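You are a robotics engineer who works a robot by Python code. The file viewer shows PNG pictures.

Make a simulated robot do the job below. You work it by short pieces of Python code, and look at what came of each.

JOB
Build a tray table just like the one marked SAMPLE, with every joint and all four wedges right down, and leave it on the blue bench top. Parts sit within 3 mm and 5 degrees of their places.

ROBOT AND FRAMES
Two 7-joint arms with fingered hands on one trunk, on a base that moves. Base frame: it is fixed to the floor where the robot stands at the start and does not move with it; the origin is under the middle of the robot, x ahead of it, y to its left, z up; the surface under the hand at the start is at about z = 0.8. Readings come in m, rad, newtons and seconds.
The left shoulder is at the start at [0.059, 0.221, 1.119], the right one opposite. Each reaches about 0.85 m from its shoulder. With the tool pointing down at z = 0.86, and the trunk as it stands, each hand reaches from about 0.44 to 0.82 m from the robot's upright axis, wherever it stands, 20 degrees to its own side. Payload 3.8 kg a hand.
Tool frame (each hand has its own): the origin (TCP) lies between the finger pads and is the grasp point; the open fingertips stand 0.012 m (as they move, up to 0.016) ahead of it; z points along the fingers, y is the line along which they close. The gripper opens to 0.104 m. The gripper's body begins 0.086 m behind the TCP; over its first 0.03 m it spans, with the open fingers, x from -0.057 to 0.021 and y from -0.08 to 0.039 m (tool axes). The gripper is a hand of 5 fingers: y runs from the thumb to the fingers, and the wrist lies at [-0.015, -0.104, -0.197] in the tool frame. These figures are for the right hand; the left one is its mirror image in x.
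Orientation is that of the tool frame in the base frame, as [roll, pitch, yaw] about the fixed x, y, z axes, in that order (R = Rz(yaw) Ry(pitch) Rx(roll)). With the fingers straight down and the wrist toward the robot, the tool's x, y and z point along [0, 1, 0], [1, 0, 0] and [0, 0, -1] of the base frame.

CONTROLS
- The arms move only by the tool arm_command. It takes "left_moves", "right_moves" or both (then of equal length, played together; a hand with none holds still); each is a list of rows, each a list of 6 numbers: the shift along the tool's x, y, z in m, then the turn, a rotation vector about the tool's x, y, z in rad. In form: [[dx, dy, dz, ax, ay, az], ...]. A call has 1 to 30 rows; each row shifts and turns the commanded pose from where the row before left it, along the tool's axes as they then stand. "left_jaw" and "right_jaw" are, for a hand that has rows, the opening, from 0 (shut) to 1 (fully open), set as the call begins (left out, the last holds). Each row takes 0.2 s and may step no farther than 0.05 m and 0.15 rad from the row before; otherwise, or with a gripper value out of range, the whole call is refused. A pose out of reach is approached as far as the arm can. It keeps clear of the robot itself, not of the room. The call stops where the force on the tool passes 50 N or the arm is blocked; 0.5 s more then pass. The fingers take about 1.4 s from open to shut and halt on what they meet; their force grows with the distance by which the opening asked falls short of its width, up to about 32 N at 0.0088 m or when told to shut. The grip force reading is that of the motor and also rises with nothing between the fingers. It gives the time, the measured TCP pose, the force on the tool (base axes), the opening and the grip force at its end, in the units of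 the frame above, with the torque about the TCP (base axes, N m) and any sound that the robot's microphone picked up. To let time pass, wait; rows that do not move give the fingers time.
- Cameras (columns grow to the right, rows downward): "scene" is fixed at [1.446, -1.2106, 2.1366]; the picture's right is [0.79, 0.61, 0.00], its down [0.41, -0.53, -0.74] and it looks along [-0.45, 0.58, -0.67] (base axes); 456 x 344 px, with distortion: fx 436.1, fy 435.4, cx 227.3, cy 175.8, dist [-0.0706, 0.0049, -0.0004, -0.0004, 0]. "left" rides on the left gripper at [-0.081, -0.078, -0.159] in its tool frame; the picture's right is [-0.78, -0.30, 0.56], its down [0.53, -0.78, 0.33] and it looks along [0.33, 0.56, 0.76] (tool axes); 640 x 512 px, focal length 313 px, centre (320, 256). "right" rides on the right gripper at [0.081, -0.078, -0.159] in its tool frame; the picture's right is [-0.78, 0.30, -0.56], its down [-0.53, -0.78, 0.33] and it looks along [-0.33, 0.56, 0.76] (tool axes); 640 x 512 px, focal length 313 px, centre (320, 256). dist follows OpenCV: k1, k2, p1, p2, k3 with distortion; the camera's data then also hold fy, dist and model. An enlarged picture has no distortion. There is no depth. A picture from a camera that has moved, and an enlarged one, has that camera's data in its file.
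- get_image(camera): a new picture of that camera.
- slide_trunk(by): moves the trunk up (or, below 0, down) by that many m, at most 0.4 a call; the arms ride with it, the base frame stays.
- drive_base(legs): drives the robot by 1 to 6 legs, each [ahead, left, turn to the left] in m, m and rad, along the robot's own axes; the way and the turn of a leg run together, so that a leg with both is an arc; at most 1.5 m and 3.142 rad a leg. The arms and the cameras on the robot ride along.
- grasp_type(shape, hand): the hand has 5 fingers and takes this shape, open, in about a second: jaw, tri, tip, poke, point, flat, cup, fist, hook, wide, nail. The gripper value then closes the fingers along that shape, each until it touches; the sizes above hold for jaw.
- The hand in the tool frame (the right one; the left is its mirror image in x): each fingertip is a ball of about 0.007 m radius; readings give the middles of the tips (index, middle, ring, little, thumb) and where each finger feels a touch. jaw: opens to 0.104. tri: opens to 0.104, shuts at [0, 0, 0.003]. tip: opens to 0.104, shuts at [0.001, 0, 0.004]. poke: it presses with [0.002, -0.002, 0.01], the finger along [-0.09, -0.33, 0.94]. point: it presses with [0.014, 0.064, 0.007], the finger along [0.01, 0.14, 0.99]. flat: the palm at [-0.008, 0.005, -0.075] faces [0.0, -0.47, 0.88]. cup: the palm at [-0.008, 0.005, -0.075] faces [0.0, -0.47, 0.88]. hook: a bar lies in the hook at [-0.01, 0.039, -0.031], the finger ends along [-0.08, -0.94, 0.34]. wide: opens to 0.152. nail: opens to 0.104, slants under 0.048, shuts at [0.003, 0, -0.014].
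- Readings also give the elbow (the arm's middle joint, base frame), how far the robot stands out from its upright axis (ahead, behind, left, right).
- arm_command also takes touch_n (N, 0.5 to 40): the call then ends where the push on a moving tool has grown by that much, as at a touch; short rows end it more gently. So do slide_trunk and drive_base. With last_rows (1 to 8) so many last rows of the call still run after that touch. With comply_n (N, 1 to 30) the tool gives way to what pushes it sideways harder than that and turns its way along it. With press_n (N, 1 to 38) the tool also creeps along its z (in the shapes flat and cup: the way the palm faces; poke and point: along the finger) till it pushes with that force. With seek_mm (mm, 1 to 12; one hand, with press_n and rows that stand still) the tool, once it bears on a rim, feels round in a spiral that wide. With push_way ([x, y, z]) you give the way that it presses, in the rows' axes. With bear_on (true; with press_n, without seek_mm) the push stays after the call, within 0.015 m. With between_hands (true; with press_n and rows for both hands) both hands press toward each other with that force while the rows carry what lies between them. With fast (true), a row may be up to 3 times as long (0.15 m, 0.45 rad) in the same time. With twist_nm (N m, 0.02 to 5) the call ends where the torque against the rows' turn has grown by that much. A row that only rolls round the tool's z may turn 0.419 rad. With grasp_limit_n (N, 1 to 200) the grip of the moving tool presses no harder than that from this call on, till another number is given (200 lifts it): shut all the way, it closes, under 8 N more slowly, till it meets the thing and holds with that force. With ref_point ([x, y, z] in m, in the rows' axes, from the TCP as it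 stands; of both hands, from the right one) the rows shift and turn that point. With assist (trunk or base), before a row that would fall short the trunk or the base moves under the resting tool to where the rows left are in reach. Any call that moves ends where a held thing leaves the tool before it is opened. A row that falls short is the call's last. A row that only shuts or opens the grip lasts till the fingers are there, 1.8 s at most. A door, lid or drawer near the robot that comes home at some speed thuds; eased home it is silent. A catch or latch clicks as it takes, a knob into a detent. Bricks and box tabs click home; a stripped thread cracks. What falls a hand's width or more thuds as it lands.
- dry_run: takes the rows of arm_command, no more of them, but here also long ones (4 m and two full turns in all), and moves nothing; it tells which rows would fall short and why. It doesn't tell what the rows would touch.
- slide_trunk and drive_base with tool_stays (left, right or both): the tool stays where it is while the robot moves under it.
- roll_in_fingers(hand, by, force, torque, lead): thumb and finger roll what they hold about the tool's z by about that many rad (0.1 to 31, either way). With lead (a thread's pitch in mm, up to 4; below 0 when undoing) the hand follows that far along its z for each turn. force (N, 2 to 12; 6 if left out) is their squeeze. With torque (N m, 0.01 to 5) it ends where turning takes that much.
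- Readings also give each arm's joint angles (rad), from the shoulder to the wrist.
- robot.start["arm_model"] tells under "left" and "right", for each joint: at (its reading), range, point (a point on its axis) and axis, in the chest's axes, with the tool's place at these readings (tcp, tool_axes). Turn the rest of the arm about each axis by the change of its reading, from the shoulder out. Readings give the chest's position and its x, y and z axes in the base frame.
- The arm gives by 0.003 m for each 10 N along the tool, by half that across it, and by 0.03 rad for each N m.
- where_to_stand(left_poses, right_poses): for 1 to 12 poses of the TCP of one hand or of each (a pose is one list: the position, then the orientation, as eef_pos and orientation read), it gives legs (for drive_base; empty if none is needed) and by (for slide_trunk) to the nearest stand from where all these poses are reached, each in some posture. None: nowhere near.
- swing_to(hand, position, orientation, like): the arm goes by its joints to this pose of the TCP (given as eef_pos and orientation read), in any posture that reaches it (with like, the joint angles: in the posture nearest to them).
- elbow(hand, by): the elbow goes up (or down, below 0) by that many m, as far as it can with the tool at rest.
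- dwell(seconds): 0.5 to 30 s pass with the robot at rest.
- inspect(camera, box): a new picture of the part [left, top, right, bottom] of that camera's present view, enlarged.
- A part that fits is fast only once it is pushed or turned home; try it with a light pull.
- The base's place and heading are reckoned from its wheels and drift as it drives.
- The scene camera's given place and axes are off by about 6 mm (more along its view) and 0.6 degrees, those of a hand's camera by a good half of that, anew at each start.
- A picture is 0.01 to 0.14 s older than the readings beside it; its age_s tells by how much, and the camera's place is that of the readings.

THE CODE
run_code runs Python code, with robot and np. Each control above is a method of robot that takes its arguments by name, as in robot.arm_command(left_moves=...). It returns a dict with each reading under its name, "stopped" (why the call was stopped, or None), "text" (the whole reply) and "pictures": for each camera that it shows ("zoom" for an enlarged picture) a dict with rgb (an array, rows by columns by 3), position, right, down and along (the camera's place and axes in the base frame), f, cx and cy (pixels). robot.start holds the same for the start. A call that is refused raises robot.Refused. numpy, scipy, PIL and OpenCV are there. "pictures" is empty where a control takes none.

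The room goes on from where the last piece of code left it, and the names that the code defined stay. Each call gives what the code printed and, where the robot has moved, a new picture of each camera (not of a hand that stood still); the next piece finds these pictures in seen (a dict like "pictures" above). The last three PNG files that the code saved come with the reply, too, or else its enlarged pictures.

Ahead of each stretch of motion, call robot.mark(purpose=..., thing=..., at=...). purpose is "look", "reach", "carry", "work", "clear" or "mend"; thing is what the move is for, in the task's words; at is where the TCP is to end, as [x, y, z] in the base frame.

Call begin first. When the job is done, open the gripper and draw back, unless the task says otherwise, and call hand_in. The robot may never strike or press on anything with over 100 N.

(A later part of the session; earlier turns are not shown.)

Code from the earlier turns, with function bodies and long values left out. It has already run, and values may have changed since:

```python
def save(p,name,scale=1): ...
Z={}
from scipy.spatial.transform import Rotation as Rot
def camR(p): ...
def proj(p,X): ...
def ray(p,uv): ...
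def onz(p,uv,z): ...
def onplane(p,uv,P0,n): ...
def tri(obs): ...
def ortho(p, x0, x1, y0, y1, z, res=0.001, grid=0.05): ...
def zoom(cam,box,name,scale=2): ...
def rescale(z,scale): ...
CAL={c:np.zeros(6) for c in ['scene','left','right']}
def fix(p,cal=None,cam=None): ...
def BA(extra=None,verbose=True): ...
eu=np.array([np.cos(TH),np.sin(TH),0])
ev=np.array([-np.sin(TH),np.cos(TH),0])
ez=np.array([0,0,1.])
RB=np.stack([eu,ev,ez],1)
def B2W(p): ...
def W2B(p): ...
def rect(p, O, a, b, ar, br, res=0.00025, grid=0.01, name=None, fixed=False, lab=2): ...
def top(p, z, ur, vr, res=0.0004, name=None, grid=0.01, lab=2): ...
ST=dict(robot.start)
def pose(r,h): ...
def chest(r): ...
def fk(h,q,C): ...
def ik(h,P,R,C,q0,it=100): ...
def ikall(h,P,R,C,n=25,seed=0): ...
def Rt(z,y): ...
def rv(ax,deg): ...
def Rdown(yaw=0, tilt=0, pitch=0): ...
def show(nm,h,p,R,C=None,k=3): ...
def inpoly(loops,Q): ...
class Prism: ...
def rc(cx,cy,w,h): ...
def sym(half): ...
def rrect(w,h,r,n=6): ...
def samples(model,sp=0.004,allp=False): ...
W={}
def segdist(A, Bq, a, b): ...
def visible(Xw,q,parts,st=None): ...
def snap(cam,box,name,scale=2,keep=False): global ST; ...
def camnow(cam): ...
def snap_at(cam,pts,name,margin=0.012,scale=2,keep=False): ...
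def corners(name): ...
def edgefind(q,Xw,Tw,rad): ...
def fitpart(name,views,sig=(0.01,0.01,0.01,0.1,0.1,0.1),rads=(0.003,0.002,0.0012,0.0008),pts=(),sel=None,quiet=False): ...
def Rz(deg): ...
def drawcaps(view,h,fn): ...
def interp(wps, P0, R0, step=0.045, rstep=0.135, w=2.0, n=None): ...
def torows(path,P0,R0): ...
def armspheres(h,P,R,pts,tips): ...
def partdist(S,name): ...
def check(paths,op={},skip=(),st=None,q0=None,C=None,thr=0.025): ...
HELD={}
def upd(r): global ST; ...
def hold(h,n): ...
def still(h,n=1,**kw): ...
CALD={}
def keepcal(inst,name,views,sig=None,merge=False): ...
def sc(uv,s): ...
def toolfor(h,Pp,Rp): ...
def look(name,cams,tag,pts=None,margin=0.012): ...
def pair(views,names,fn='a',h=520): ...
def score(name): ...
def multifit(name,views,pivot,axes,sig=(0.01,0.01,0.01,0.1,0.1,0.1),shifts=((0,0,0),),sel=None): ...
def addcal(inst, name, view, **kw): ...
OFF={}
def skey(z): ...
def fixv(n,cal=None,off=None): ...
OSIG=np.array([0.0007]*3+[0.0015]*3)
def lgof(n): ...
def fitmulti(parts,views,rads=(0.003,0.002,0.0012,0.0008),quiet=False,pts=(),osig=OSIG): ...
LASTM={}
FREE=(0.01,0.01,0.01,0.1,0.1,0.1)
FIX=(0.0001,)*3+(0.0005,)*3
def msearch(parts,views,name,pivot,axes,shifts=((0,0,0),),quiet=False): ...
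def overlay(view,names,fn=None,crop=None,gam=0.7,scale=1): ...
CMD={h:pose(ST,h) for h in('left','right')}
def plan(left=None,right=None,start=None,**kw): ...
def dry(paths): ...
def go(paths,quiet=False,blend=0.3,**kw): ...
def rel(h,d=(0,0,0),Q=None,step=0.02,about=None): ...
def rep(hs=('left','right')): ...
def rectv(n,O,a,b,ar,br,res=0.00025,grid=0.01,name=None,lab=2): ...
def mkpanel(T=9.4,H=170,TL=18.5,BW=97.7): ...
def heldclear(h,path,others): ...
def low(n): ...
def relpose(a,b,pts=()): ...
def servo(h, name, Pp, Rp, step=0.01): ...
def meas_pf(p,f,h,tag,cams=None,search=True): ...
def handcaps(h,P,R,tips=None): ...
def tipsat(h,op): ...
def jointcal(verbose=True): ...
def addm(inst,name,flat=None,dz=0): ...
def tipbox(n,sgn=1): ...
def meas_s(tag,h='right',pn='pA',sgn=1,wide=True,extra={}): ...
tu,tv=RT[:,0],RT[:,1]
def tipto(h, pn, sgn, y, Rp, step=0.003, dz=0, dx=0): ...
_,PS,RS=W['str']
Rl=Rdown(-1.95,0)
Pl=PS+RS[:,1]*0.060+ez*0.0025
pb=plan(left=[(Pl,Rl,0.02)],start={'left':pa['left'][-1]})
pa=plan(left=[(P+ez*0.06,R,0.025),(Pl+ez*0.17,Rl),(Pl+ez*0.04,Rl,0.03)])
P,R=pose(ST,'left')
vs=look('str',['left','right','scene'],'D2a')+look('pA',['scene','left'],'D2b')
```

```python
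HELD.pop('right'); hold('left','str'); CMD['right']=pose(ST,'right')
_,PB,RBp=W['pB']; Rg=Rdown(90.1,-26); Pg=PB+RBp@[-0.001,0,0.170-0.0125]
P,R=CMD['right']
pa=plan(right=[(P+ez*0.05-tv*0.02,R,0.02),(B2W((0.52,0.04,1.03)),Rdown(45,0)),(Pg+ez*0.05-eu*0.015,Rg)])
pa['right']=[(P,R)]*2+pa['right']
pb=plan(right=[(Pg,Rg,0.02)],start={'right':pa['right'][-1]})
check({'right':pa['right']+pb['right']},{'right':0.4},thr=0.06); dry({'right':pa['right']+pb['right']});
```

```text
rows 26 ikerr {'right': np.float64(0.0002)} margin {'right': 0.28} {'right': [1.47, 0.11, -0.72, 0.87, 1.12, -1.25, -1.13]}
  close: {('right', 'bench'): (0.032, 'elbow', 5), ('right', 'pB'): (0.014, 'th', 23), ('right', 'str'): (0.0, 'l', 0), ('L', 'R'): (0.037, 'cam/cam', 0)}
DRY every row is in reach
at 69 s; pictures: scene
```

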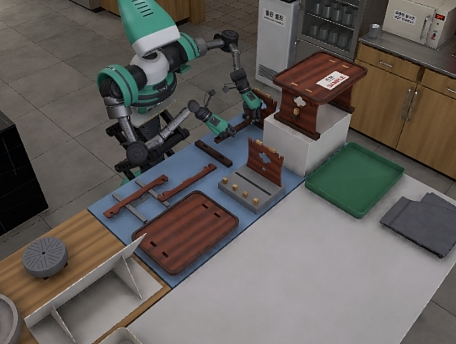

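```python
print(ST['right_elbow'])
pa=plan(right=[(P+ez*0.05-tv*0.02,R,0.02),(B2W((0.46,0.09,1.02)),Rdown(15,15)),(Pg+ez*0.05-eu*0.015,Rg)])
pa['right']=[(P,R)]*2+pa['right']
check(pa,{'right':0.4},thr=0.06)
robot.mark(purpose='reach',thing='second side panel',at=Pg.tolist())
go(pa,right_jaw=0.38); rep(['left']); print(ST['right_elbow'])
v1=look('pB',['right','scene'],'D3'); fitmulti({'pB':(0.002,)*3+(0.01,)*3},v1)
vs=look('str',['left','scene'],'D4a')+look('pA',['scene','left'],'D4b'); Pl_,_=pose(ST,'left')
msearch({'str':FREE,'pA':(0.003,)*3+(0.02,)*3,'f1':(0.003,0.003,0.0003,0.003,0.003,0.03)},vs,'str',Pl_,[(eu,[0,1,2]),(ez,[-1,0,1])]); relpose('str','pA',[(0,-172.5,0)]); hold('left','str')
pair([v1[0],vs[1]],['str','pA','f1','pB','f2'],h=450)
```

```text
[0.1953, -0.2606, 0.8656]
rows 21 ikerr {'right': np.float64(0.0001)} margin {'right': 0.12} {'right': [1.52, 0.12, -0.69, 0.94, 1.11, -1.34, -1.05]}
  close: {('right', 'bench'): (0.033, 'elbow', 5), ('right', 'pB'): (0.021, 'th', 18), ('right', 'str'): (0.0, 'l', 0), ('L', 'R'): (0.037, 'cam/cam', 0)}
right B [0.7006 0.0665 1.0323] F [-0.1  0.2 -0.2] T [-0.01  0.01  0.01] op 0.0416 grip 0.0 q [ 1.55  0.15 -0.74  0.95  1.15 -1.32 -1.03]
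t 74.9 stopped None ['left_touch: [[-0.0089, 0.0136, 0.004], [0.0087, 0.0137, 0.0029], -, -, [-0.0005, -0.0102, 0.0026]]']
  err right [ 0.5 -1.1 -0.4] mm [-0.03 -0.01 -0.24] deg
left B [0.4371 0.2915 0.8758] F [ 0.6 -0.3  0.2] T [ 0.03 -0.01  0.  ] op 0.0232 grip 15.3 q [ 1.25  1.39 -1.21  2.28  0.95 -1.07  0.86]
t 74.9 stopped None ['left_touch: [[-0.0089, 0.0136, 0.004], [0.0087, 0.0137, 0.0029], -, -, [-0.0005, -0.0102, 0.0026]]']
[0.3502, -0.2436, 1.0833]
pB B [0.717  0.0666 0.8266] rpy [0.04 0.02 0.08] [('D3r', 229, 0.14), ('D3s', 310, 0.12)]
  off {('right', 74.9): [0.6, -0.1, 1.4, 0.6, 1.0, 0.3]}
str B [0.4361 0.2308 0.8729] rpy [ 0.43 -0.16 -2.55] [('D4al', 124, 0.15), ('D4as', 174, 0.14), ('D4bs', 70, 0.22), ('D4bl', 48, 0.26)]
pA B [0.4408 0.3656 0.8239] rpy [ 0.2   0.4  -2.17] [('D4al', 11, 0.11), ('D4bs', 175, 0.16), ('D4bl', 82, 0.12)]
f1 B [0.4411 0.3662 0.8228] rpy [-0.32  0.02 -2.62] [('D4al', 20, 0.04), ('D4as', 4, 0.16), ('D4bs', 4, 0.04), ('D4bl', 51, 0.1)]
  off {('left', 74.9): [-0.5, 0.7, -0.3, -0.4, -0.2, 0.5]}
  score 498
str in pA [   0.11 -134.69   49.47] rpy [ 0.23 -0.56 -0.37] [[-1.0, -307.2, 48.8]]
at 75 s; pictures: scene, right, a.png
```

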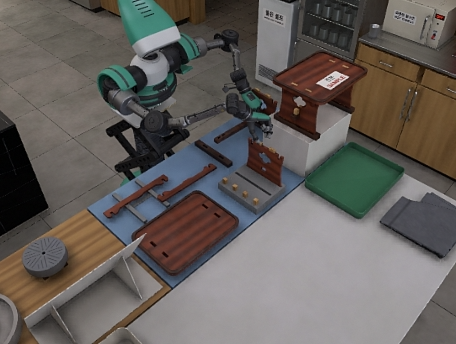

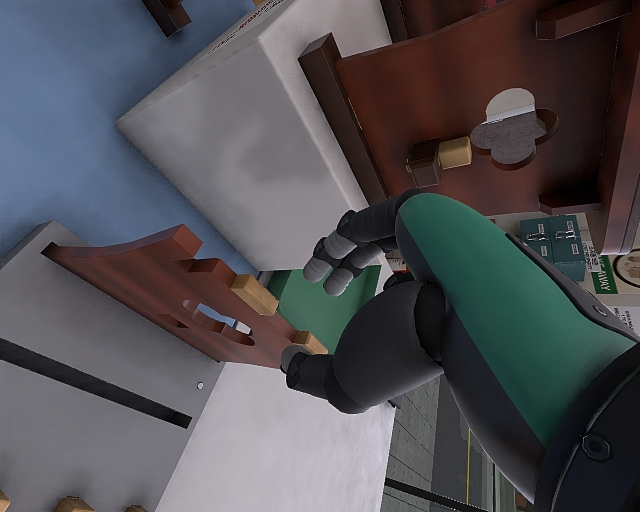

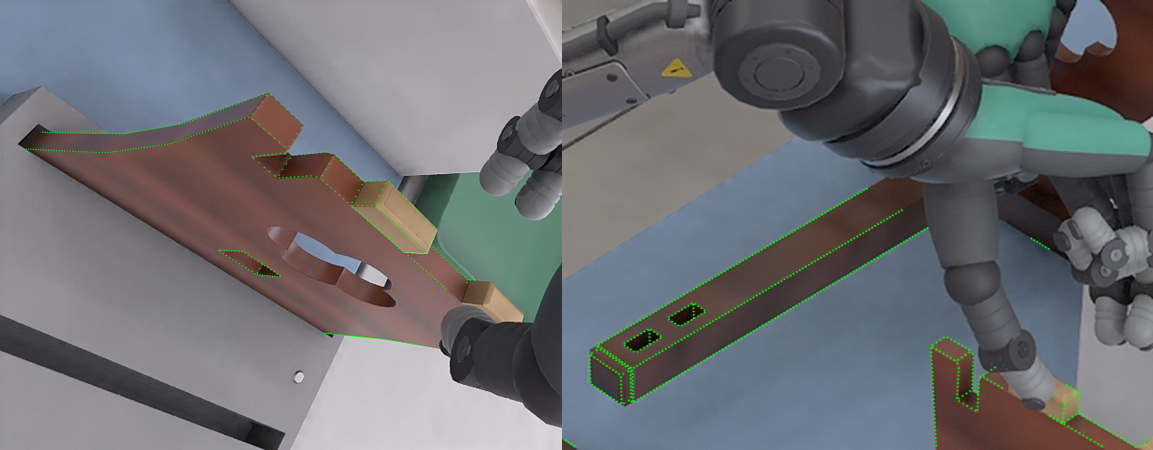

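```python
addm('pB','pB',dz=0.0015)
Pg=B2W((0.7155,0.0668,0.9825))
go(plan(right=[(Pg,Rg,0.014)]),right_jaw=0.3)
v1=look('pB',['right','scene'],'D5'); fitmulti({'pB':(0.002,)*3+(0.01,)*3},v1)
P,R=pose(ST,'right'); d=(P-W['pB'][1])@W['pB'][2]; print(d)
assert abs(d[1])<0.003 and abs(d[0])<0.004
still('right',1,right_jaw=0.0,grasp_limit_n=20); print(ST['right_fingertips'])
hold('right','pB')
robot.mark(purpose='carry',thing='second side panel',at=(W['f2'][1]+[0,0,0.16]).tolist())
go(plan(right=[rel('right',ez*0.048,step=0.015)]))
v1=look('pB',['right','scene'],'D6'); P,R=pose(ST,'right')
msearch({'pB':FREE},v1,'pB',P,[(eu,[-3,-1.5,0,1.5,3]),(ez,[-3,0,3])]); hold('right','pB')
pair(v1,['pB'],h=450)
```

```text
right B [0.716  0.066  0.9824] F [ 0.   0.5 -0.2] T [0.02 0.   0.04] op 0.0312 grip 0.0 q [ 1.48  0.13 -0.75  0.89  1.14 -1.24 -1.1 ]
t 76.6 stopped None ['left_touch: [[-0.0078, 0.0148, 0.0038], [0.0097, 0.0138, 0.0029], -, -, [0.0001, -0.0093, 0.0023]]']
  err right [ 0.5 -0.8 -0.1] mm [-0.03 -0.01 -0.35] deg
pB B [0.7174 0.0662 0.827 ] rpy [0.04 0.02 0.05] [('D5r', 209, 0.13), ('D5s', 280, 0.12)]
  off {('right', 76.6): [1.3, -0.2, 1.9, 0.7, 1.4, 0.1]}
[-0.0014 -0.0001  0.1554]
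right B [0.7158 0.0661 0.9828] F [ 0.  -0.1 -0.2] T [ 0.03  0.02 -0.02] op 0.0045 grip 13.9 q [ 1.48  0.13 -0.75  0.89  1.14 -1.24 -1.1 ]
t 78.1 stopped None ['left_touch: [[-0.0075, 0.0138, 0.0039], [0.0098, 0.0141, 0.0029], -, -, [0.0017, -0.0096, 0.002]]', 'right_touch: [[0.0091, -0.0001, 0.0052], -, -, -, [0.0005, -0.0086, 0.0031]]']
[[0.0091, 0.0064, 0.0052], [-0.0089, 0.0084, 0.0037], [-0.0248, -0.0073, -0.0543], [-0.0359, -0.0072, -0.0613], [0.0001, -0.0167, 0.0031]]
right B [0.7144 0.0657 1.0293] F [-0.2 -0.2 -1.9] T [ 0.01  0.   -0.03] op 0.0029 grip 19.9 q [ 1.58  0.11 -0.73  0.84  1.15 -1.31 -1.09]
t 79.6 stopped None ['left_touch: [[-0.0082, 0.0138, 0.0042], [0.0094, 0.0142, 0.0038], -, -, [0.0011, -0.0099, 0.0027]]', 'right_touch: [[0.007, 0.0027, 0.0032], [-0.0059, 0.0013, 0.0038], -, -, [0.0011, -0.0077, 0.0027]]']
  err right [-1.5 -0.5 -1.1] mm [-0.01 -0.   -0.11] deg
pB B [0.7132 0.0655 0.8743] rpy [ 1.07  1.02 -1.44] [('D6r', 325, 0.11), ('D6s', 395, 0.11)]
  off {('right', 79.6): [0.5, 0.4, 1.7, 1.4, 1.5, 1.3]}
  score 534
at 80 s; pictures: scene, right, a.png
```

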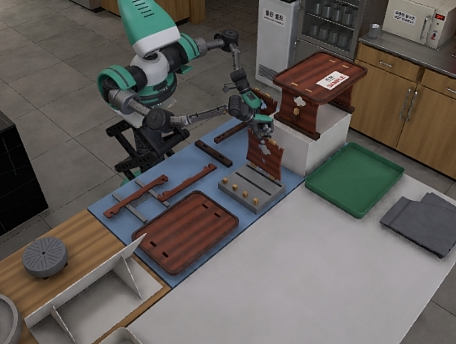

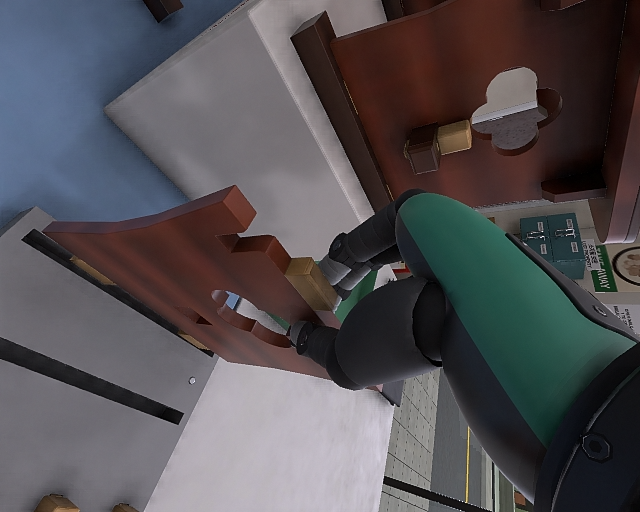

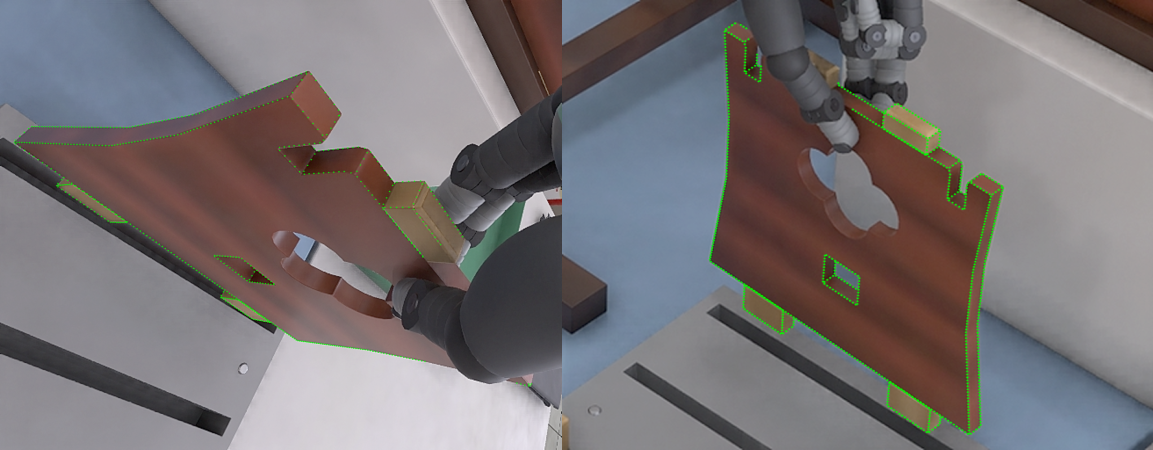

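```python
_,F2,RF2=W['f2']; RF2=Rz(-1.31)
Pt,Rt_=toolfor('right',F2+ez*0.026,RF2); P,R=CMD['right']
pa=plan(right=[(B2W((0.62,0.02,1.03)),Rt_,0.04),(Pt-tv*0.022+ez*0.02,Rt_,0.04),(Pt,Rt_,0.012)])
check(pa,skip=['pB'],thr=0.07); heldclear('right',pa['right'],['rack','str','f2','a1']); dry(pa)
go(pa)
v1=meas_pf('pB','f2','right','D7',cams=['right','scene','left']); pair([v for v in v1 if v[2]=='b'],['pB','f2','str'],h=380)
```

```text
rows 12 ikerr {'right': np.float64(0.0001)} margin {'right': 0.24} {'right': [1.13, 0.52, -0.75, 2.27, 1.04, -1.57, -0.29]}
  close: {}
  held: {'rack': (0.017, 4), 'str': (0.016, 11), 'f2': (0.007, 11), 'a1': (0.046, 8)}
DRY every row is in reach
right B [0.4301 0.0433 1.0029] F [-0.5  0.7 -2.8] T [-0.02  0.05  0.02] op 0.0034 grip 20.0 q [ 1.14  0.54 -0.76  2.27  1.05 -1.56 -0.28]
t 82.4 stopped None ['left_touch: [[-0.0079, 0.0134, 0.0041], [0.0091, 0.0133, 0.0036], -, -, [0.0008, -0.0111, 0.0031]]', 'right_touch: [[0.009, 0.0029, 0.0042], [-0.0077, 0.0028, 0.0038], -, -, [-0.0001, -0.0071, 0.0031]]']
  err right [ 1.2 -0.2 -0.1] mm [ 0.22  0.25 -0.11] deg
pB B [0.4295 0.029  0.8507] rpy [-2.95  1.28 -1.76] [('D7ar', 336, 0.11), ('D7as', 387, 0.15), ('D7br', 263, 0.09), ('D7bs', 256, 0.15)]
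f2 B [0.4296 0.0416 0.8213] rpy [ 0.14 -0.18 -1.4 ] [('D7ar', 66, 0.07), ('D7as', 106, 0.18), ('D7al', 32, 0.17), ('D7br', 85, 0.11), ('D7bs', 176, 0.23), ('D7bl', 32, 0.14)]
  off {('left', 82.4): [-0.5, 2.2, 1.7, -2.9, -2.2, 2.0], ('right', 82.4): [4.1, 3.0, 1.2, -2.2, -0.4, -0.8]}
pB in f2 [  0.31 -12.52  29.45] rpy [-3.09  1.46 -0.36] [[-55.2, -13.3, 10.9], [54.8, -13.9, 8.1]]
at 82 s; pictures: scene, right, a.png
```

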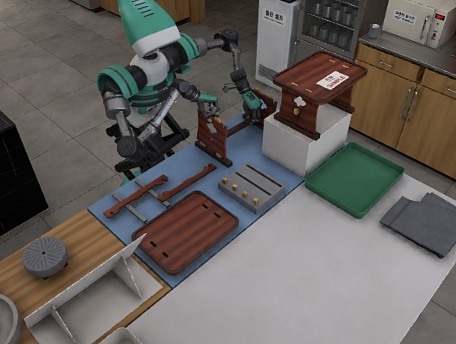

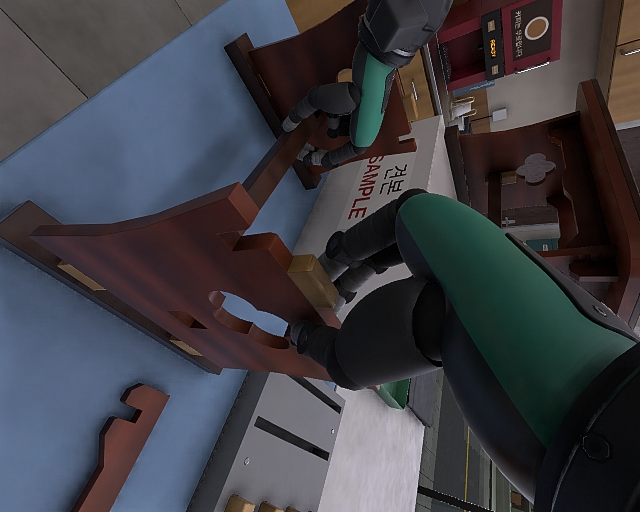

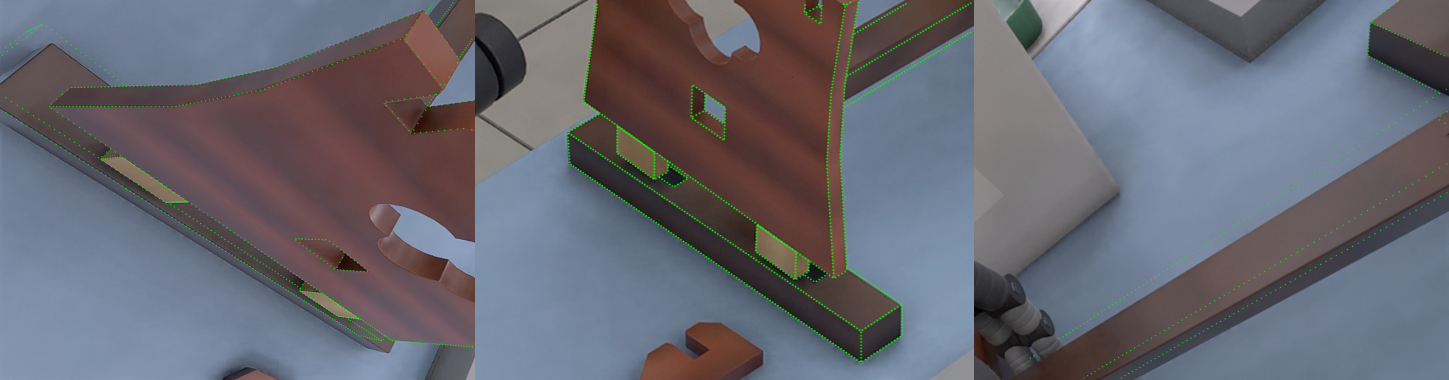

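```python
def msearch(parts,views,name,pivot,axes,shifts=((0,0,0),),quiet=False):
    import itertools
    for n in views: OFF.pop(skey(Z[n]),None)
    W0=dict(W); mk,P0,R0=W[name]; best=None
    for angs in itertools.product(*[a[1] for a in axes]):
        for sh in shifts:
            Q=np.eye(3)
            for (ax,_),a in zip(axes,angs): Q=rv(ax,a)@Q
            W.update(W0); W[name]=(mk,pivot+Q@(P0-pivot)+np.array(sh),Q@R0)
            for n in views: OFF.pop(skey(Z[n]),None)
            s=fitmulti({name:parts[name]},views,rads=(0.003,0.0015,0.001),quiet=True,osig=OSIG*0.15)
            if best is None or s>best[0]: best=(s,W[name])
    W.update(W0); W[name]=best[1]
    for n in views: OFF.pop(skey(Z[n]),None)
    s=fitmulti(parts,views,rads=(0.0025,0.0015,0.001),quiet=quiet,osig=OSIG*0.6)
    if not quiet: print('  score',round(s))
W['f2']=('foot',CALD['f2_set']['P'].copy(),CALD['f2_set']['R'].copy()); P,R=pose(ST,'right')
msearch({'pB':FREE,'f2':(0.001,0.001,0.0003,0.002,0.002,0.01)},v1,'pB',P,[(eu,[-1,0,1]),(ez,[-1,0,1])],shifts=[(0,0,0),ev*0.002,-ez*0.002])
relpose('pB','f2',[(-55,0,-20),(55,0,-20)]); hold('right','pB')
vs=look('str',['left','scene','right'],'D8'); Pl_,_=pose(ST,'left'); O0=dict(OFF)
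msearch({'str':FREE},vs,'str',Pl_,[(eu,[-1,0,1]),(ez,[-3,-1.5,0,1.5,3])]); OFF.update(O0); relpose('str','pA',[(0,-172.5,0)])
pair([v1[3],vs[0],vs[1]],['pB','f2','str'],h=380)
```

```text
pB B [0.4285 0.03   0.8495] rpy [-2.98  1.26 -1.72] [('D7ar', 337, 0.12), ('D7as', 386, 0.17), ('D7br', 263, 0.1), ('D7bs', 256, 0.15)]
f2 B [0.4289 0.0425 0.8203] rpy [ 0.12 -0.05 -1.28] [('D7ar', 68, 0.14), ('D7as', 107, 0.19), ('D7al', 16, 1.66), ('D7br', 85, 0.17), ('D7bs', 176, 0.23), ('D7bl', 20, 1.56)]
  off {('left', 82.4): [-0.2, 0.0, 0.2, -0.2, -0.4, -0.1], ('right', 82.4): [2.8, 1.7, 1.4, -1.5, 0.4, -1.5]}
  score 1093
pB in f2 [ -0.13 -12.43  29.2 ] rpy [-3.1   1.3  -0.44] [[-55.6, -13.1, 10.5], [54.4, -13.9, 8.0]]
str B [0.4343 0.2324 0.8724] rpy [ 0.56 -0.55 -3.22] [('D8l', 124, 0.19), ('D8s', 130, 0.22), ('D8r', 92, 0.21)]
  off {('left', 82.4): [-0.1, 0.2, -0.6, -0.3, 0.1, -0.3], ('right', 82.4): [0.1, -0.1, -0.2, 0.1, 0.2, 0.3]}
  score 215
str in pA [  -1.7  -133.2    48.93] rpy [ 0.37 -0.96 -1.04] [[-4.8, -305.7, 47.8]]
at 82 s; pictures: a.png
```

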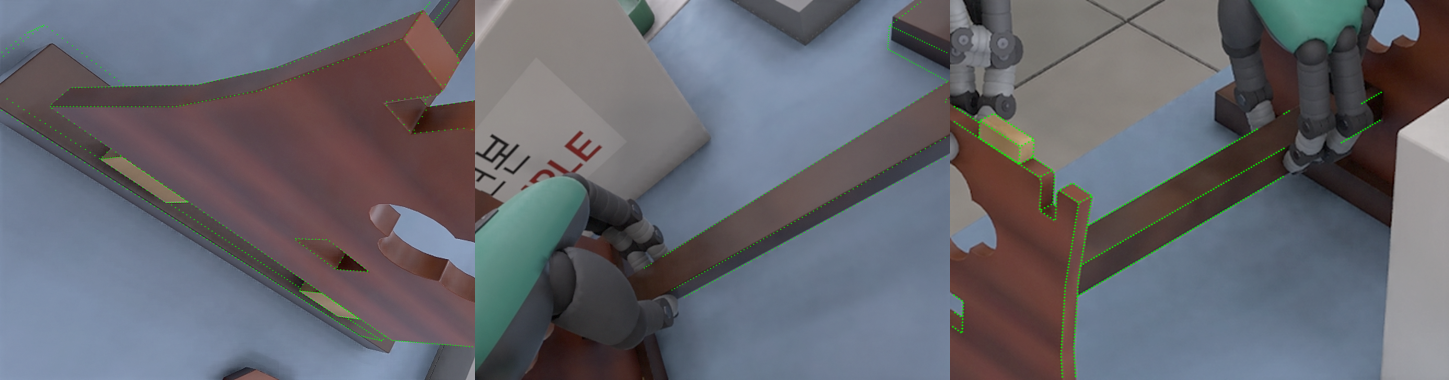

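```python
OFF.pop(('right',82.4)); OFF.pop(('left',82.4))
W['f2']=('foot',CALD['f2_set']['P'].copy(),CALD['f2_set']['R'].copy())
overlay('D7ar',['f2','pB','a1'],'a',scale=0.8); overlay('D7as',['f2','pB','a1'],'b',scale=0.9);
```

```text
at 82 s; pictures: a.png, b.png
```

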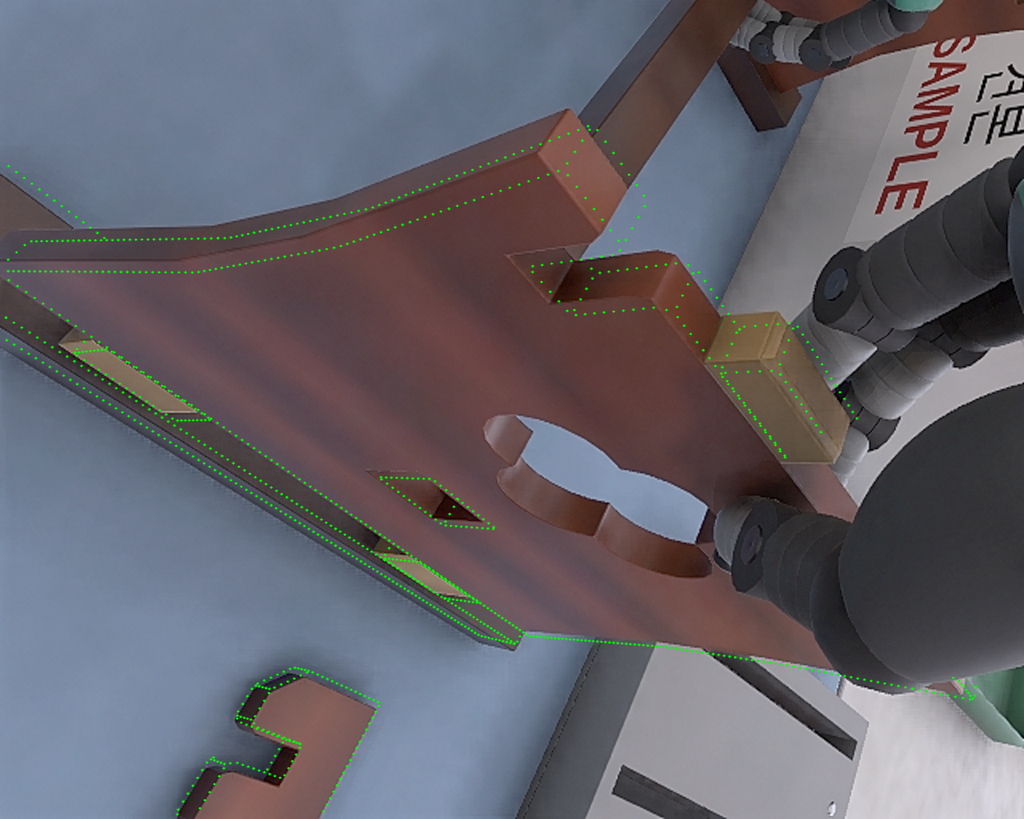

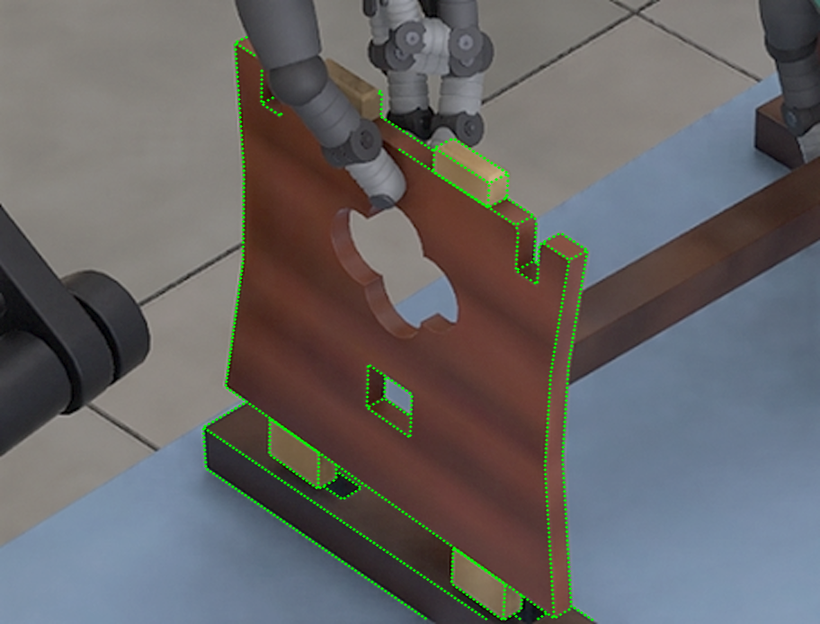

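```python
snap('right',[0,0,640,512],'D9r',2); snap_at('right',corners('a1'),'D10r')
Wb=dict(W)
fitmulti({'f2':FIX,'a1':FIX},['D7br','D9r','D10r'],osig=OSIG*2); O1=dict(OFF)
P,R=pose(ST,'right')
for it in range(2): fitmulti({'pB':FREE},['D7ar','D7br'],rads=(0.005,0.004,0.003,0.002,0.001),osig=OSIG*100 if False else OSIG*1e-3) if False else None
def fitfixed(parts,views,**kw):
    # camera offsets stay as they are
    keep={c:CAL[c].copy() for c in CAL}; O=dict(OFF); ks={skey(Z[n]) for n in views}-{None}
    for k in ks: CAL[k[0]]=CAL[k[0]]+OFF.pop(k,np.zeros(6))
    s=fitmulti(parts,views,osig=OSIG*0.01,**kw); CAL.update(keep); OFF.clear(); OFF.update(O); return s
W['pB']=('panel',W['pB'][1]+B2W((-0.002,0,0.002)),W['pB'][2])
print(fitfixed({'pB':FREE},['D7ar','D7br'],rads=(0.005,0.004,0.003,0.002,0.001))); relpose('pB','f2',[(-55,0,-20),(55,0,-20)]); Pr=W['pB']
pair(['D7br','D7bs'],['pB','f2'],h=500)
W['pB']=Wb['pB']; print(fitfixed({'pB':(0.002,)*3+(0.1,)*3},['D7as','D7bs'])); relpose('pB','f2',[(-55,0,-20),(55,0,-20)])
d=Pr[1]-W['pB'][1]; q=fixv('D7as'); print('diff in scene axes',camR(q).T@d)
```

```text
f2 B [0.4304 0.0404 0.822 ] rpy [-0.01  0.   -1.33] [('D7br', 105, 0.67), ('D9r', 126, 0.81)]
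a1 B [ 0.5106 -0.1742  0.8132] rpy [-91.89  87.27 -91.74] [('D7br', 11, 0.34), ('D9r', 116, 0.47), ('D10r', 115, 0.34)]
  off {('right', 82.4): [-1.8, 0.5, 0.8, 8.5, 1.1, -6.5]}
pB B [0.4246 0.0309 0.8463] rpy [-2.83  1.17 -1.06] [('D7ar', 337, 0.1), ('D7br', 263, 0.09)]
  off {('right', 82.4): [0.0, 0.0, -0.0, -0.0, 0.0, -0.0]}
481.0946685055036
pB in f2 [-5.62 -9.6  24.3 ] rpy [-2.82  1.17  0.27] [[-61.0, -10.8, 5.4], [49.0, -10.3, 3.2]]
pB B [0.4284 0.0301 0.8497] rpy [-2.87  1.39 -1.72] [('D7as', 386, 0.15), ('D7bs', 256, 0.13)]
437.3645893352462
pB in f2 [ -1.75 -10.37  27.66] rpy [-2.86  1.39 -0.39] [[-57.2, -11.0, 9.0], [52.7, -11.7, 6.4]]
diff in scene axes [-0.0022  0.0002  0.0047]
at 82 s; pictures: a.png
```

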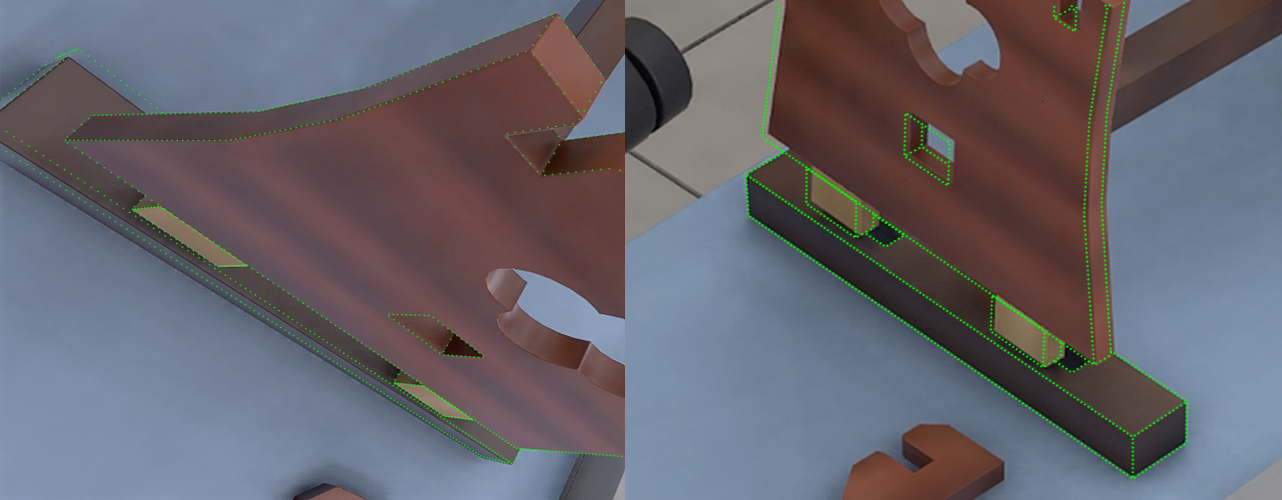

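```python
OFF.pop(('right',82.4),None); W['pB']=Wb['pB']
snap('right',[0,185,130,289],'E1r',1.2); snap('right',[120,320,250,424],'E2r',1.2)
a=overlay('E1r',['f2']); b=overlay('E2r',['f2','a1'])
save(np.concatenate([a,b],1),'a.png')
```

```text
at 82 s; pictures: a.png
```

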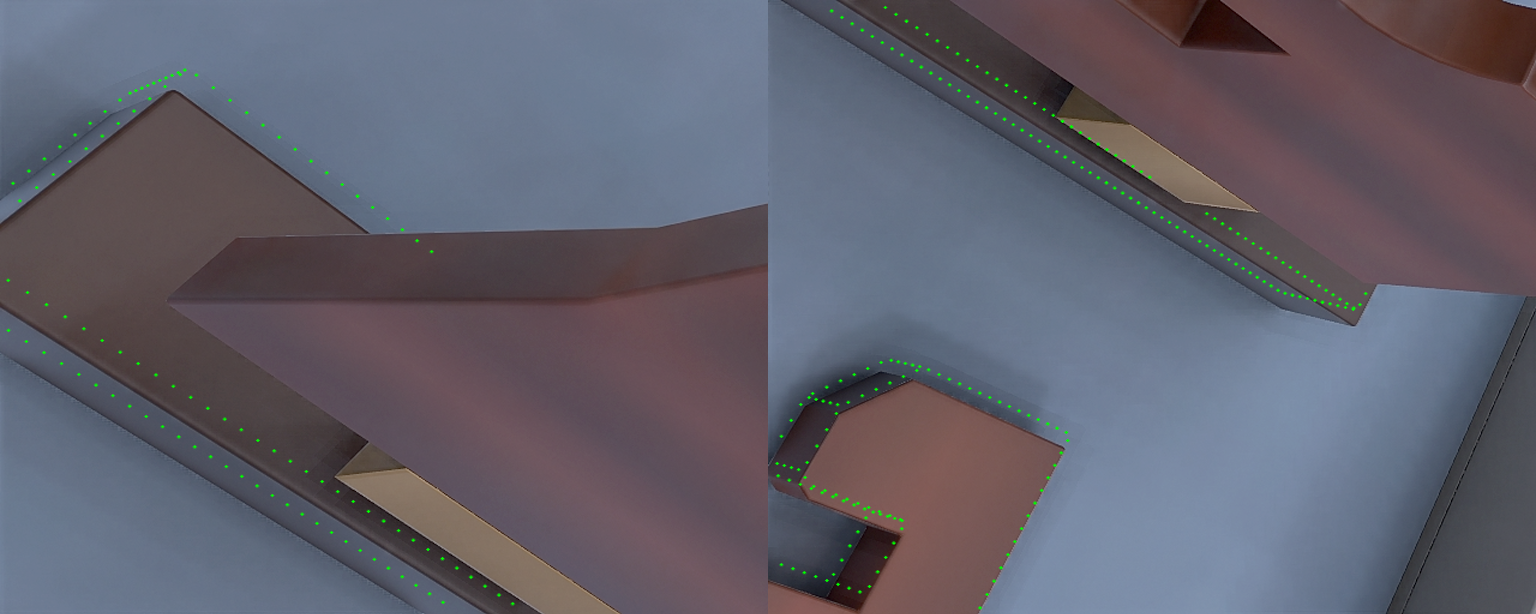

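```python
pts=[('f2','E1r',(-115,15,0),(174,90)),('f2','E2r',(115,-15,0),(587,325)),('f2','E2r',(115,-15,-22),(517,308)),('a1','E2r',(-5,160,0),(296,448)),('a1','E2r',(-5,160,-31),(144,380))]
W['a1']=('apron',CALD['a1']['P'].copy(),CALD['a1']['R'].copy())
fitmulti({'f2':FIX,'a1':FIX},['E1r','E2r'],rads=(),pts=pts,osig=OSIG*3)
fitmulti({'f2':FIX,'a1':FIX},['E1r','E2r','D7br','D10r'],rads=(0.0015,0.001),pts=pts,osig=OSIG*3)
addm('f2_set','f2'); addm('a1','a1')
print(fitfixed({'pB':FREE},['D7ar','D7br'],rads=(0.005,0.004,0.003,0.002,0.001))); relpose('pB','f2',[(-55,0,-20),(55,0,-20)]); Dr=LASTM['pB']; Pr=W['pB']
W['pB']=Wb['pB']; fitfixed({'pB':(0.002,)*3+(0.1,)*3},['D7as','D7bs'],quiet=True); LASTM['pB']=LASTM['pB']+Dr; addm('pB_air','pB')
d=Pr[1]-W['pB'][1]; print('diff in scene axes',camR(fixv('D7as')).T@d)
jointcal()
for n in CALD: print(n,W2B(CALD[n]['P']),np.round(np.degrees(Rot.from_matrix(RB.T@CALD[n]['R']).as_euler('xyz')),2))
```

```text
f2 B [0.4305 0.0404 0.8221] rpy [-0.01 -0.01 -1.32] []
a1 B [ 0.5105 -0.1741  0.8131] rpy [-91.81  87.26 -91.65] []
  off {('right', 82.4): [2.9, -1.2, 1.8, 2.2, -7.4, 3.0]}
f2 B [0.4305 0.0402 0.8221] rpy [-0.01 -0.02 -1.33] [('E1r', 48, 0.06), ('E2r', 63, 0.11), ('D7br', 136, 0.08)]
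a1 B [ 0.5104 -0.1739  0.8131] rpy [-91.83  87.25 -91.65] [('E2r', 60, 0.25), ('D7br', 11, 0.42), ('D10r', 122, 0.27)]
  off {('right', 82.4): [2.8, -2.2, 2.3, 0.2, -7.9, 0.2]}
pB B [0.4244 0.0326 0.8482] rpy [-3.12  1.62 -1.65] [('D7ar', 320, 0.11), ('D7br', 263, 0.09)]
  off {('right', 82.4): [0.0, 0.0, 0.0, -0.0, 0.0, -0.0]}
471.04302415040763
pB in f2 [-5.96 -7.74 26.07] rpy [-3.12  1.65 -0.31] [[-61.5, -8.5, 7.7], [48.4, -9.1, 4.5]]
diff in scene axes [-0.0011 -0.0021  0.0044]
{'scene': [-0.5, -3.1, 3.9, -15.3, 2.3, 0.9], 'left': [0.1, 3.8, -2.7, 0.6, -1.6, -3.1], 'right': [2.4, 2.6, 7.3, 2.5, -0.9, -1.7]}
sd [1.8 1.7 1.  0.8 0.9 0.9 0.7 0.6 0.8 1.2 1.1 1.1 0.7 0.6 0.9 1.2 1.2 1.2]
{('left', 0.0): [0.6, -0.1, -0.2, 0.7, -0.5, -0.4], ('left', 4.0): [0.4, -0.1, -1.0, -0.9, 1.5, 0.3], ('left', 12.5): [0.1, 0.4, -0.3, 0.1, -0.1, 0.0], ('left', 14.0): [-0.7, -0.1, 0.0, -0.0, -0.5, 0.1], ('left', 19.2): [-0.7, 0.1, 1.0, 0.9, -1.5, -1.0], ('left', 34.1): [0.2, 0.1, 0.4, -0.6, 0.8, 0.7], ('right', 0.0): [0.1, 0.4, -0.1, -1.3, 0.2, 0.1], ('right', 37.9): [0.2, 0.4, -0.7, 0.3, 0.2, -0.7], ('right', 74.9): [-0.5, -0.4, 0.6, 1.1, 0.0, 0.4], ('right', 82.4): [0.3, -0.2, 0.6, 0.2, -0.5, -0.1]}
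worst [('str', 'L2', 0.3), ('a1', 'D10r', 0.29), ('f1', 's13', 0.27), ('str', 's10', 0.27), ('a1', 'D7br', 0.26)]
pA [ 0.7166 -0.0024  0.8231] [0.   0.   0.15]
pB [0.7164 0.0677 0.8234] [0.09 0.04 0.15]
f1 [0.4415 0.3643 0.8219] [ 0.01 -0.03 -1.94]
f2 [0.4472 0.4722 0.8212] [ -0.     0.04 -12.  ]
a1 [ 0.5113 -0.1742  0.8127] [-91.8   87.28 -91.62]
a2 [ 0.3874 -0.3835  0.8194] [-31.03 -89.99  31.19]
str [ 0.3422 -0.3784  0.8245] [-0.09  0.03  1.19]
f2_air [0.4292 0.0439 0.8302] [ 1.59 -2.5  -2.61]
f2_set [0.4317 0.0395 0.8221] [ 0.11 -0.04 -1.25]
pA_set [0.4418 0.3652 0.8217] [ 0.34 -0.   -2.01]
f1_set [0.4417 0.3653 0.8219] [-0.1  -0.02 -1.91]
pB_air [0.4261 0.0322 0.8461] [-2.99  1.36 -1.64]
at 82 s; pictures: none, as the robot has not moved
```

```python
def setW(n,i,dz=0): W[n]=(W[n][0],CALD[i]['P']+ez*dz,CALD[i]['R'].copy())
setW('f2','f2_set'); setW('a1','a1'); setW('a2','a2'); setW('pB','pB_air')
fitmulti({'pB':FREE,'f2':(0.001,0.001,0.0003,0.002,0.002,0.01)},['D7ar','D7br','D7as','D7bs','E1r','E2r'],rads=(0.0015,0.001)); relpose('pB','f2',[(-55,0,-20),(55,0,-20)]); hold('right','pB')
_,F2,_=W['f2']; RF2=Rz(-1.27); CMD['right']=pose(ST,'right')
go(plan(right=[servo('right','pB',F2+ez*0.0235,RF2,0.005)],w=2,rstep=0.025))
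def meas_pf(p,f,h,tag,cams=None,search=True,fs=(0.002,0.002,0.0003,0.002,0.002,0.02)):
    cams=cams or [h,'scene']
    v=look(p,cams,tag+'a')+look(p,cams,tag+'b',low(p),0.005); P,R=pose(ST,h)
    pr={p:FREE,f:fs}
    if search: msearch(pr,v,p,P,[(eu,[-1.2,0,1.2]),(ez,[-1.5,0,1.5])],quiet=True)
    fitmulti(pr,v,rads=(0.0015,0.001) if search else (0.003,0.002,0.001)); relpose(p,f,[(-55,0,-20),(55,0,-20)]); hold(h,p); return v
v1=meas_pf('pB','f2','right','E3'); pair(v1[2:],['pB','f2'],h=450)
```

```text
pB B [0.4261 0.0323 0.8461] rpy [-2.92  1.36 -1.6 ] [('D7ar', 323, 0.1), ('D7br', 263, 0.07), ('D7as', 388, 0.15), ('D7bs', 256, 0.13), ('E1r', 84, 0.07), ('E2r', 72, 0.05)]
f2 B [0.4318 0.0396 0.8222] rpy [ 0.43 -0.07 -1.25] [('D7ar', 112, 0.09), ('D7br', 139, 0.07), ('D7as', 104, 0.34), ('D7bs', 176, 0.35), ('E1r', 48, 0.04), ('E2r', 66, 0.05)]
  off {('right', 82.4): [0.0, -0.2, 1.2, 0.4, -0.6, -0.4]}
pB in f2 [-5.52 -7.2  23.95] rpy [-3.36  1.43 -0.36] [[-61.0, -8.0, 5.4], [49.0, -8.7, 2.6]]
right B [0.4313 0.0403 1.004 ] F [-0.  -0.5 -1.5] T [ 0.   -0.02 -0.01] op 0.0028 grip 19.8 q [ 1.1   0.58 -0.73  2.3   1.04 -1.49 -0.3 ]
t 83.9 stopped None ['left_touch: [[-0.0077, 0.0135, 0.0027], [0.009, 0.0139, 0.0029], -, -, [0.0008, -0.0108, 0.0031]]', 'right_touch: [[0.0065, 0.0019, 0.0035], [-0.0079, 0.0034, 0.0041], -, -, [-0.0003, -0.0078, 0.0033]]']
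  err right [-0.5 -2.3  1.1] mm [-0.34 -0.19  0.28] deg
pB B [0.4343 0.0317 0.8468] rpy [-2.44 -0.07  2.17] [('E3ar', 322, 0.09), ('E3as', 388, 0.16), ('E3br', 255, 0.07), ('E3bs', 244, 0.16)]
f2 B [0.4319 0.0394 0.8226] rpy [ 0.81 -0.06 -1.24] [('E3ar', 118, 0.06), ('E3as', 112, 0.22), ('E3br', 128, 0.02), ('E3bs', 171, 0.24)]
  off {('right', 83.9): [0.5, -0.8, 0.7, -0.2, 0.6, 0.9]}
pB in f2 [ 2.55 -7.32 24.33] rpy [-3.25  0.04  3.41] [[-52.3, -11.7, 4.4], [57.5, -5.2, 4.3]]
at 84 s; pictures: scene, a.png
```

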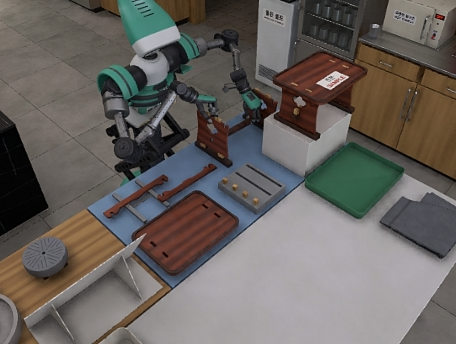

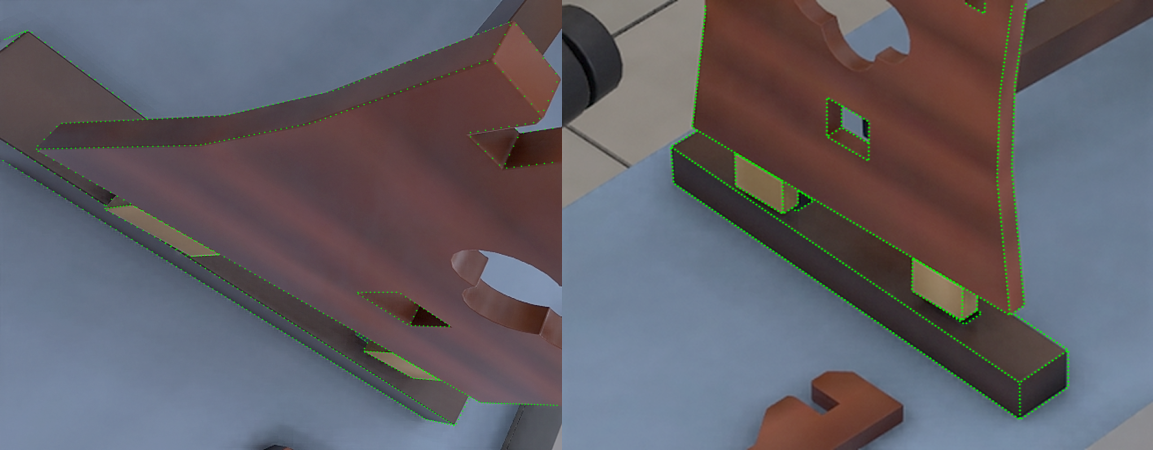

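```python
setW('f2','f2_set'); _,F2,_=W['f2']; CMD['right']=pose(ST,'right')
go(plan(right=[servo('right','pB',F2+ez*0.0245,RF2,0.004)],w=2,rstep=0.02),right_jaw=0.0,grasp_limit_n=200)
print(ST['right_fingertips'])
def meas_pf(p,f,h,tag,cams=None,search=True,fs=(0.002,0.002,0.0003,0.001,0.001,0.02)):
    cams=cams or [h,'scene']
    v=look(p,cams,tag+'a')+look(p,cams,tag+'b',low(p),0.005); P,R=pose(ST,h)
    pr={p:FREE,f:fs}
    if search: msearch(pr,v,p,P,[(R[:,2],[-6,-4,-2,0,2,4,6]),(eu,[-1.2,0,1.2])],quiet=True)
    fitmulti(pr,v,rads=(0.0015,0.001) if search else (0.003,0.002,0.001)); relpose(p,f,[(-55,0,-20),(55,0,-20)]); hold(h,p); return v
v1=meas_pf('pB','f2','right','E4'); pair(v1[2:],['pB','f2'],h=400)
```

```text
right B [0.4284 0.0441 1.005 ] F [ 0.2 -0.1 -2.5] T [0.01 0.01 0.01] op 0.0017 grip 31.9 q [ 1.08  0.58 -0.73  2.33  0.98 -1.48 -0.23]
t 85.2 stopped None ['left_touch: [[-0.0082, 0.0126, 0.0033], [0.0092, 0.014, 0.0024], -, -, [0.0011, -0.0106, 0.0036]]', 'right_touch: [[0.0087, 0.0031, 0.0047], [-0.009, 0.0024, 0.0028], -, -, [-0.0002, -0.0075, 0.003]]']
  err right [-0.9  2.5  1. ] mm [0.   0.13 0.04] deg
[[0.0081, 0.0057, 0.0039], [-0.0089, 0.0061, 0.0037], [-0.025, -0.0038, -0.0665], [-0.0366, -0.0054, -0.0708], [-0.0015, -0.0126, 0.0034]]
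pB B [0.437  0.0446 0.8479] rpy [ 1.88 -1.5  -4.96] [('E4ar', 341, 0.11), ('E4as', 364, 0.14), ('E4br', 256, 0.1), ('E4bs', 247, 0.11)]
f2 B [0.4323 0.0389 0.8226] rpy [ 0.26 -0.08 -1.29] [('E4ar', 170, 0.15), ('E4as', 161, 0.36), ('E4br', 173, 0.1), ('E4bs', 231, 0.29)]
  off {('right', 85.2): [-0.5, 0.3, 2.4, 1.6, -2.8, -1.6]}
pB in f2 [ 4.66  5.95 25.27] rpy [ 1.62 -1.43 -3.66] [[-49.7, 10.0, 3.9], [60.1, 3.0, 6.7]]
at 85 s; pictures: scene, right, a.png
```

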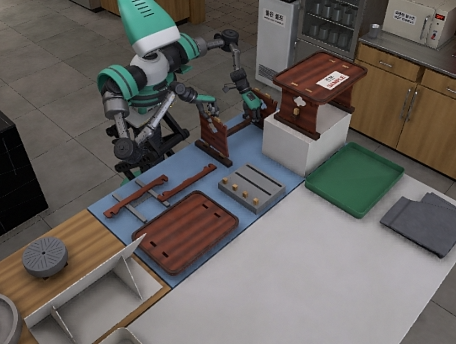

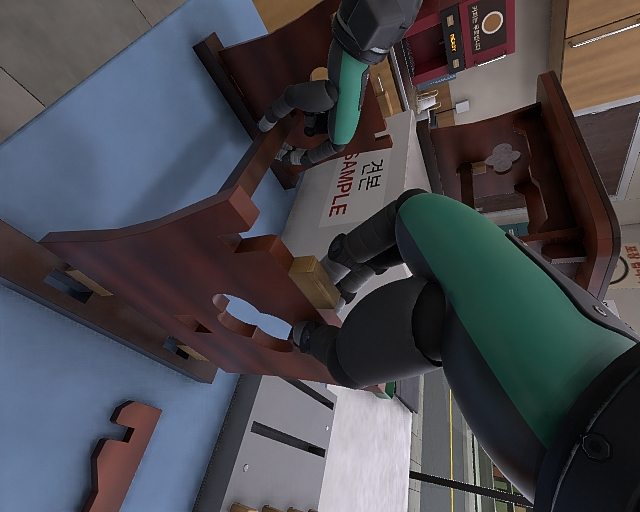

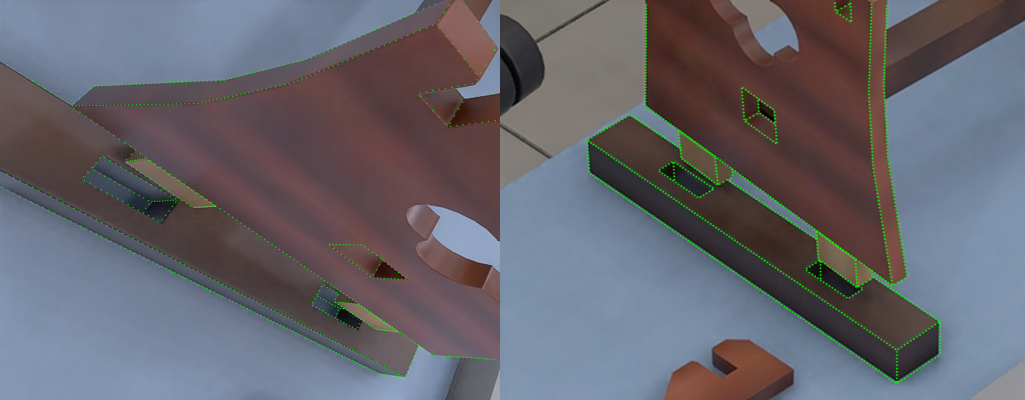

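```python
_,F2,_=W['f2']; CMD['right']=pose(ST,'right')
go(plan(right=[servo('right','pB',F2+ez*0.0235,RF2,0.002)],w=3,rstep=0.012))
print(ST['right_fingertips'])
v1=meas_pf('pB','f2','right','E5'); pair(v1[2:],['pB','f2'],h=400)
```

```text
right B [0.4281 0.0405 1.0015] F [ 0.1  0.4 -1.9] T [ 0.04  0.02 -0.03] op 0.0017 grip 32.2 q [ 1.09  0.58 -0.72  2.3   1.06 -1.49 -0.3 ]
t 87.4 stopped None ['left_touch: [[-0.0076, 0.013, 0.0032], [0.0098, 0.014, 0.0028], -, -, [0.0007, -0.0112, 0.0025]]', 'right_touch: [[0.008, 0.0028, 0.0039], [-0.0091, 0.0018, 0.0026], -, -, [-0.0011, -0.0076, 0.003]]']
  err right [ 0.2 -2.3 -1.8] mm [-0.17 -0.25 -0.01] deg
[[0.0081, 0.0057, 0.0039], [-0.0089, 0.0061, 0.0037], [-0.025, -0.0038, -0.0665], [-0.0366, -0.0054, -0.0708], [-0.0015, -0.0126, 0.0034]]
pB B [0.432  0.0391 0.8449] rpy [ 0.24 -0.45 -1.43] [('E5ar', 326, 0.12), ('E5as', 372, 0.14), ('E5br', 255, 0.08), ('E5bs', 245, 0.13)]
f2 B [0.4323 0.039  0.8227] rpy [ 0.42 -0.12 -1.23] [('E5ar', 137, 0.14), ('E5as', 136, 0.33), ('E5br', 156, 0.09), ('E5bs', 189, 0.33)]
  off {('right', 87.4): [-0.4, -0.6, 0.4, -1.1, 1.0, 2.8]}
pB in f2 [-0.2   0.22 22.19] rpy [-0.18 -0.33 -0.2 ] [[-55.1, 0.4, 1.9], [54.9, -0.0, 2.5]]
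at 87 s; pictures: scene, right, a.png
```

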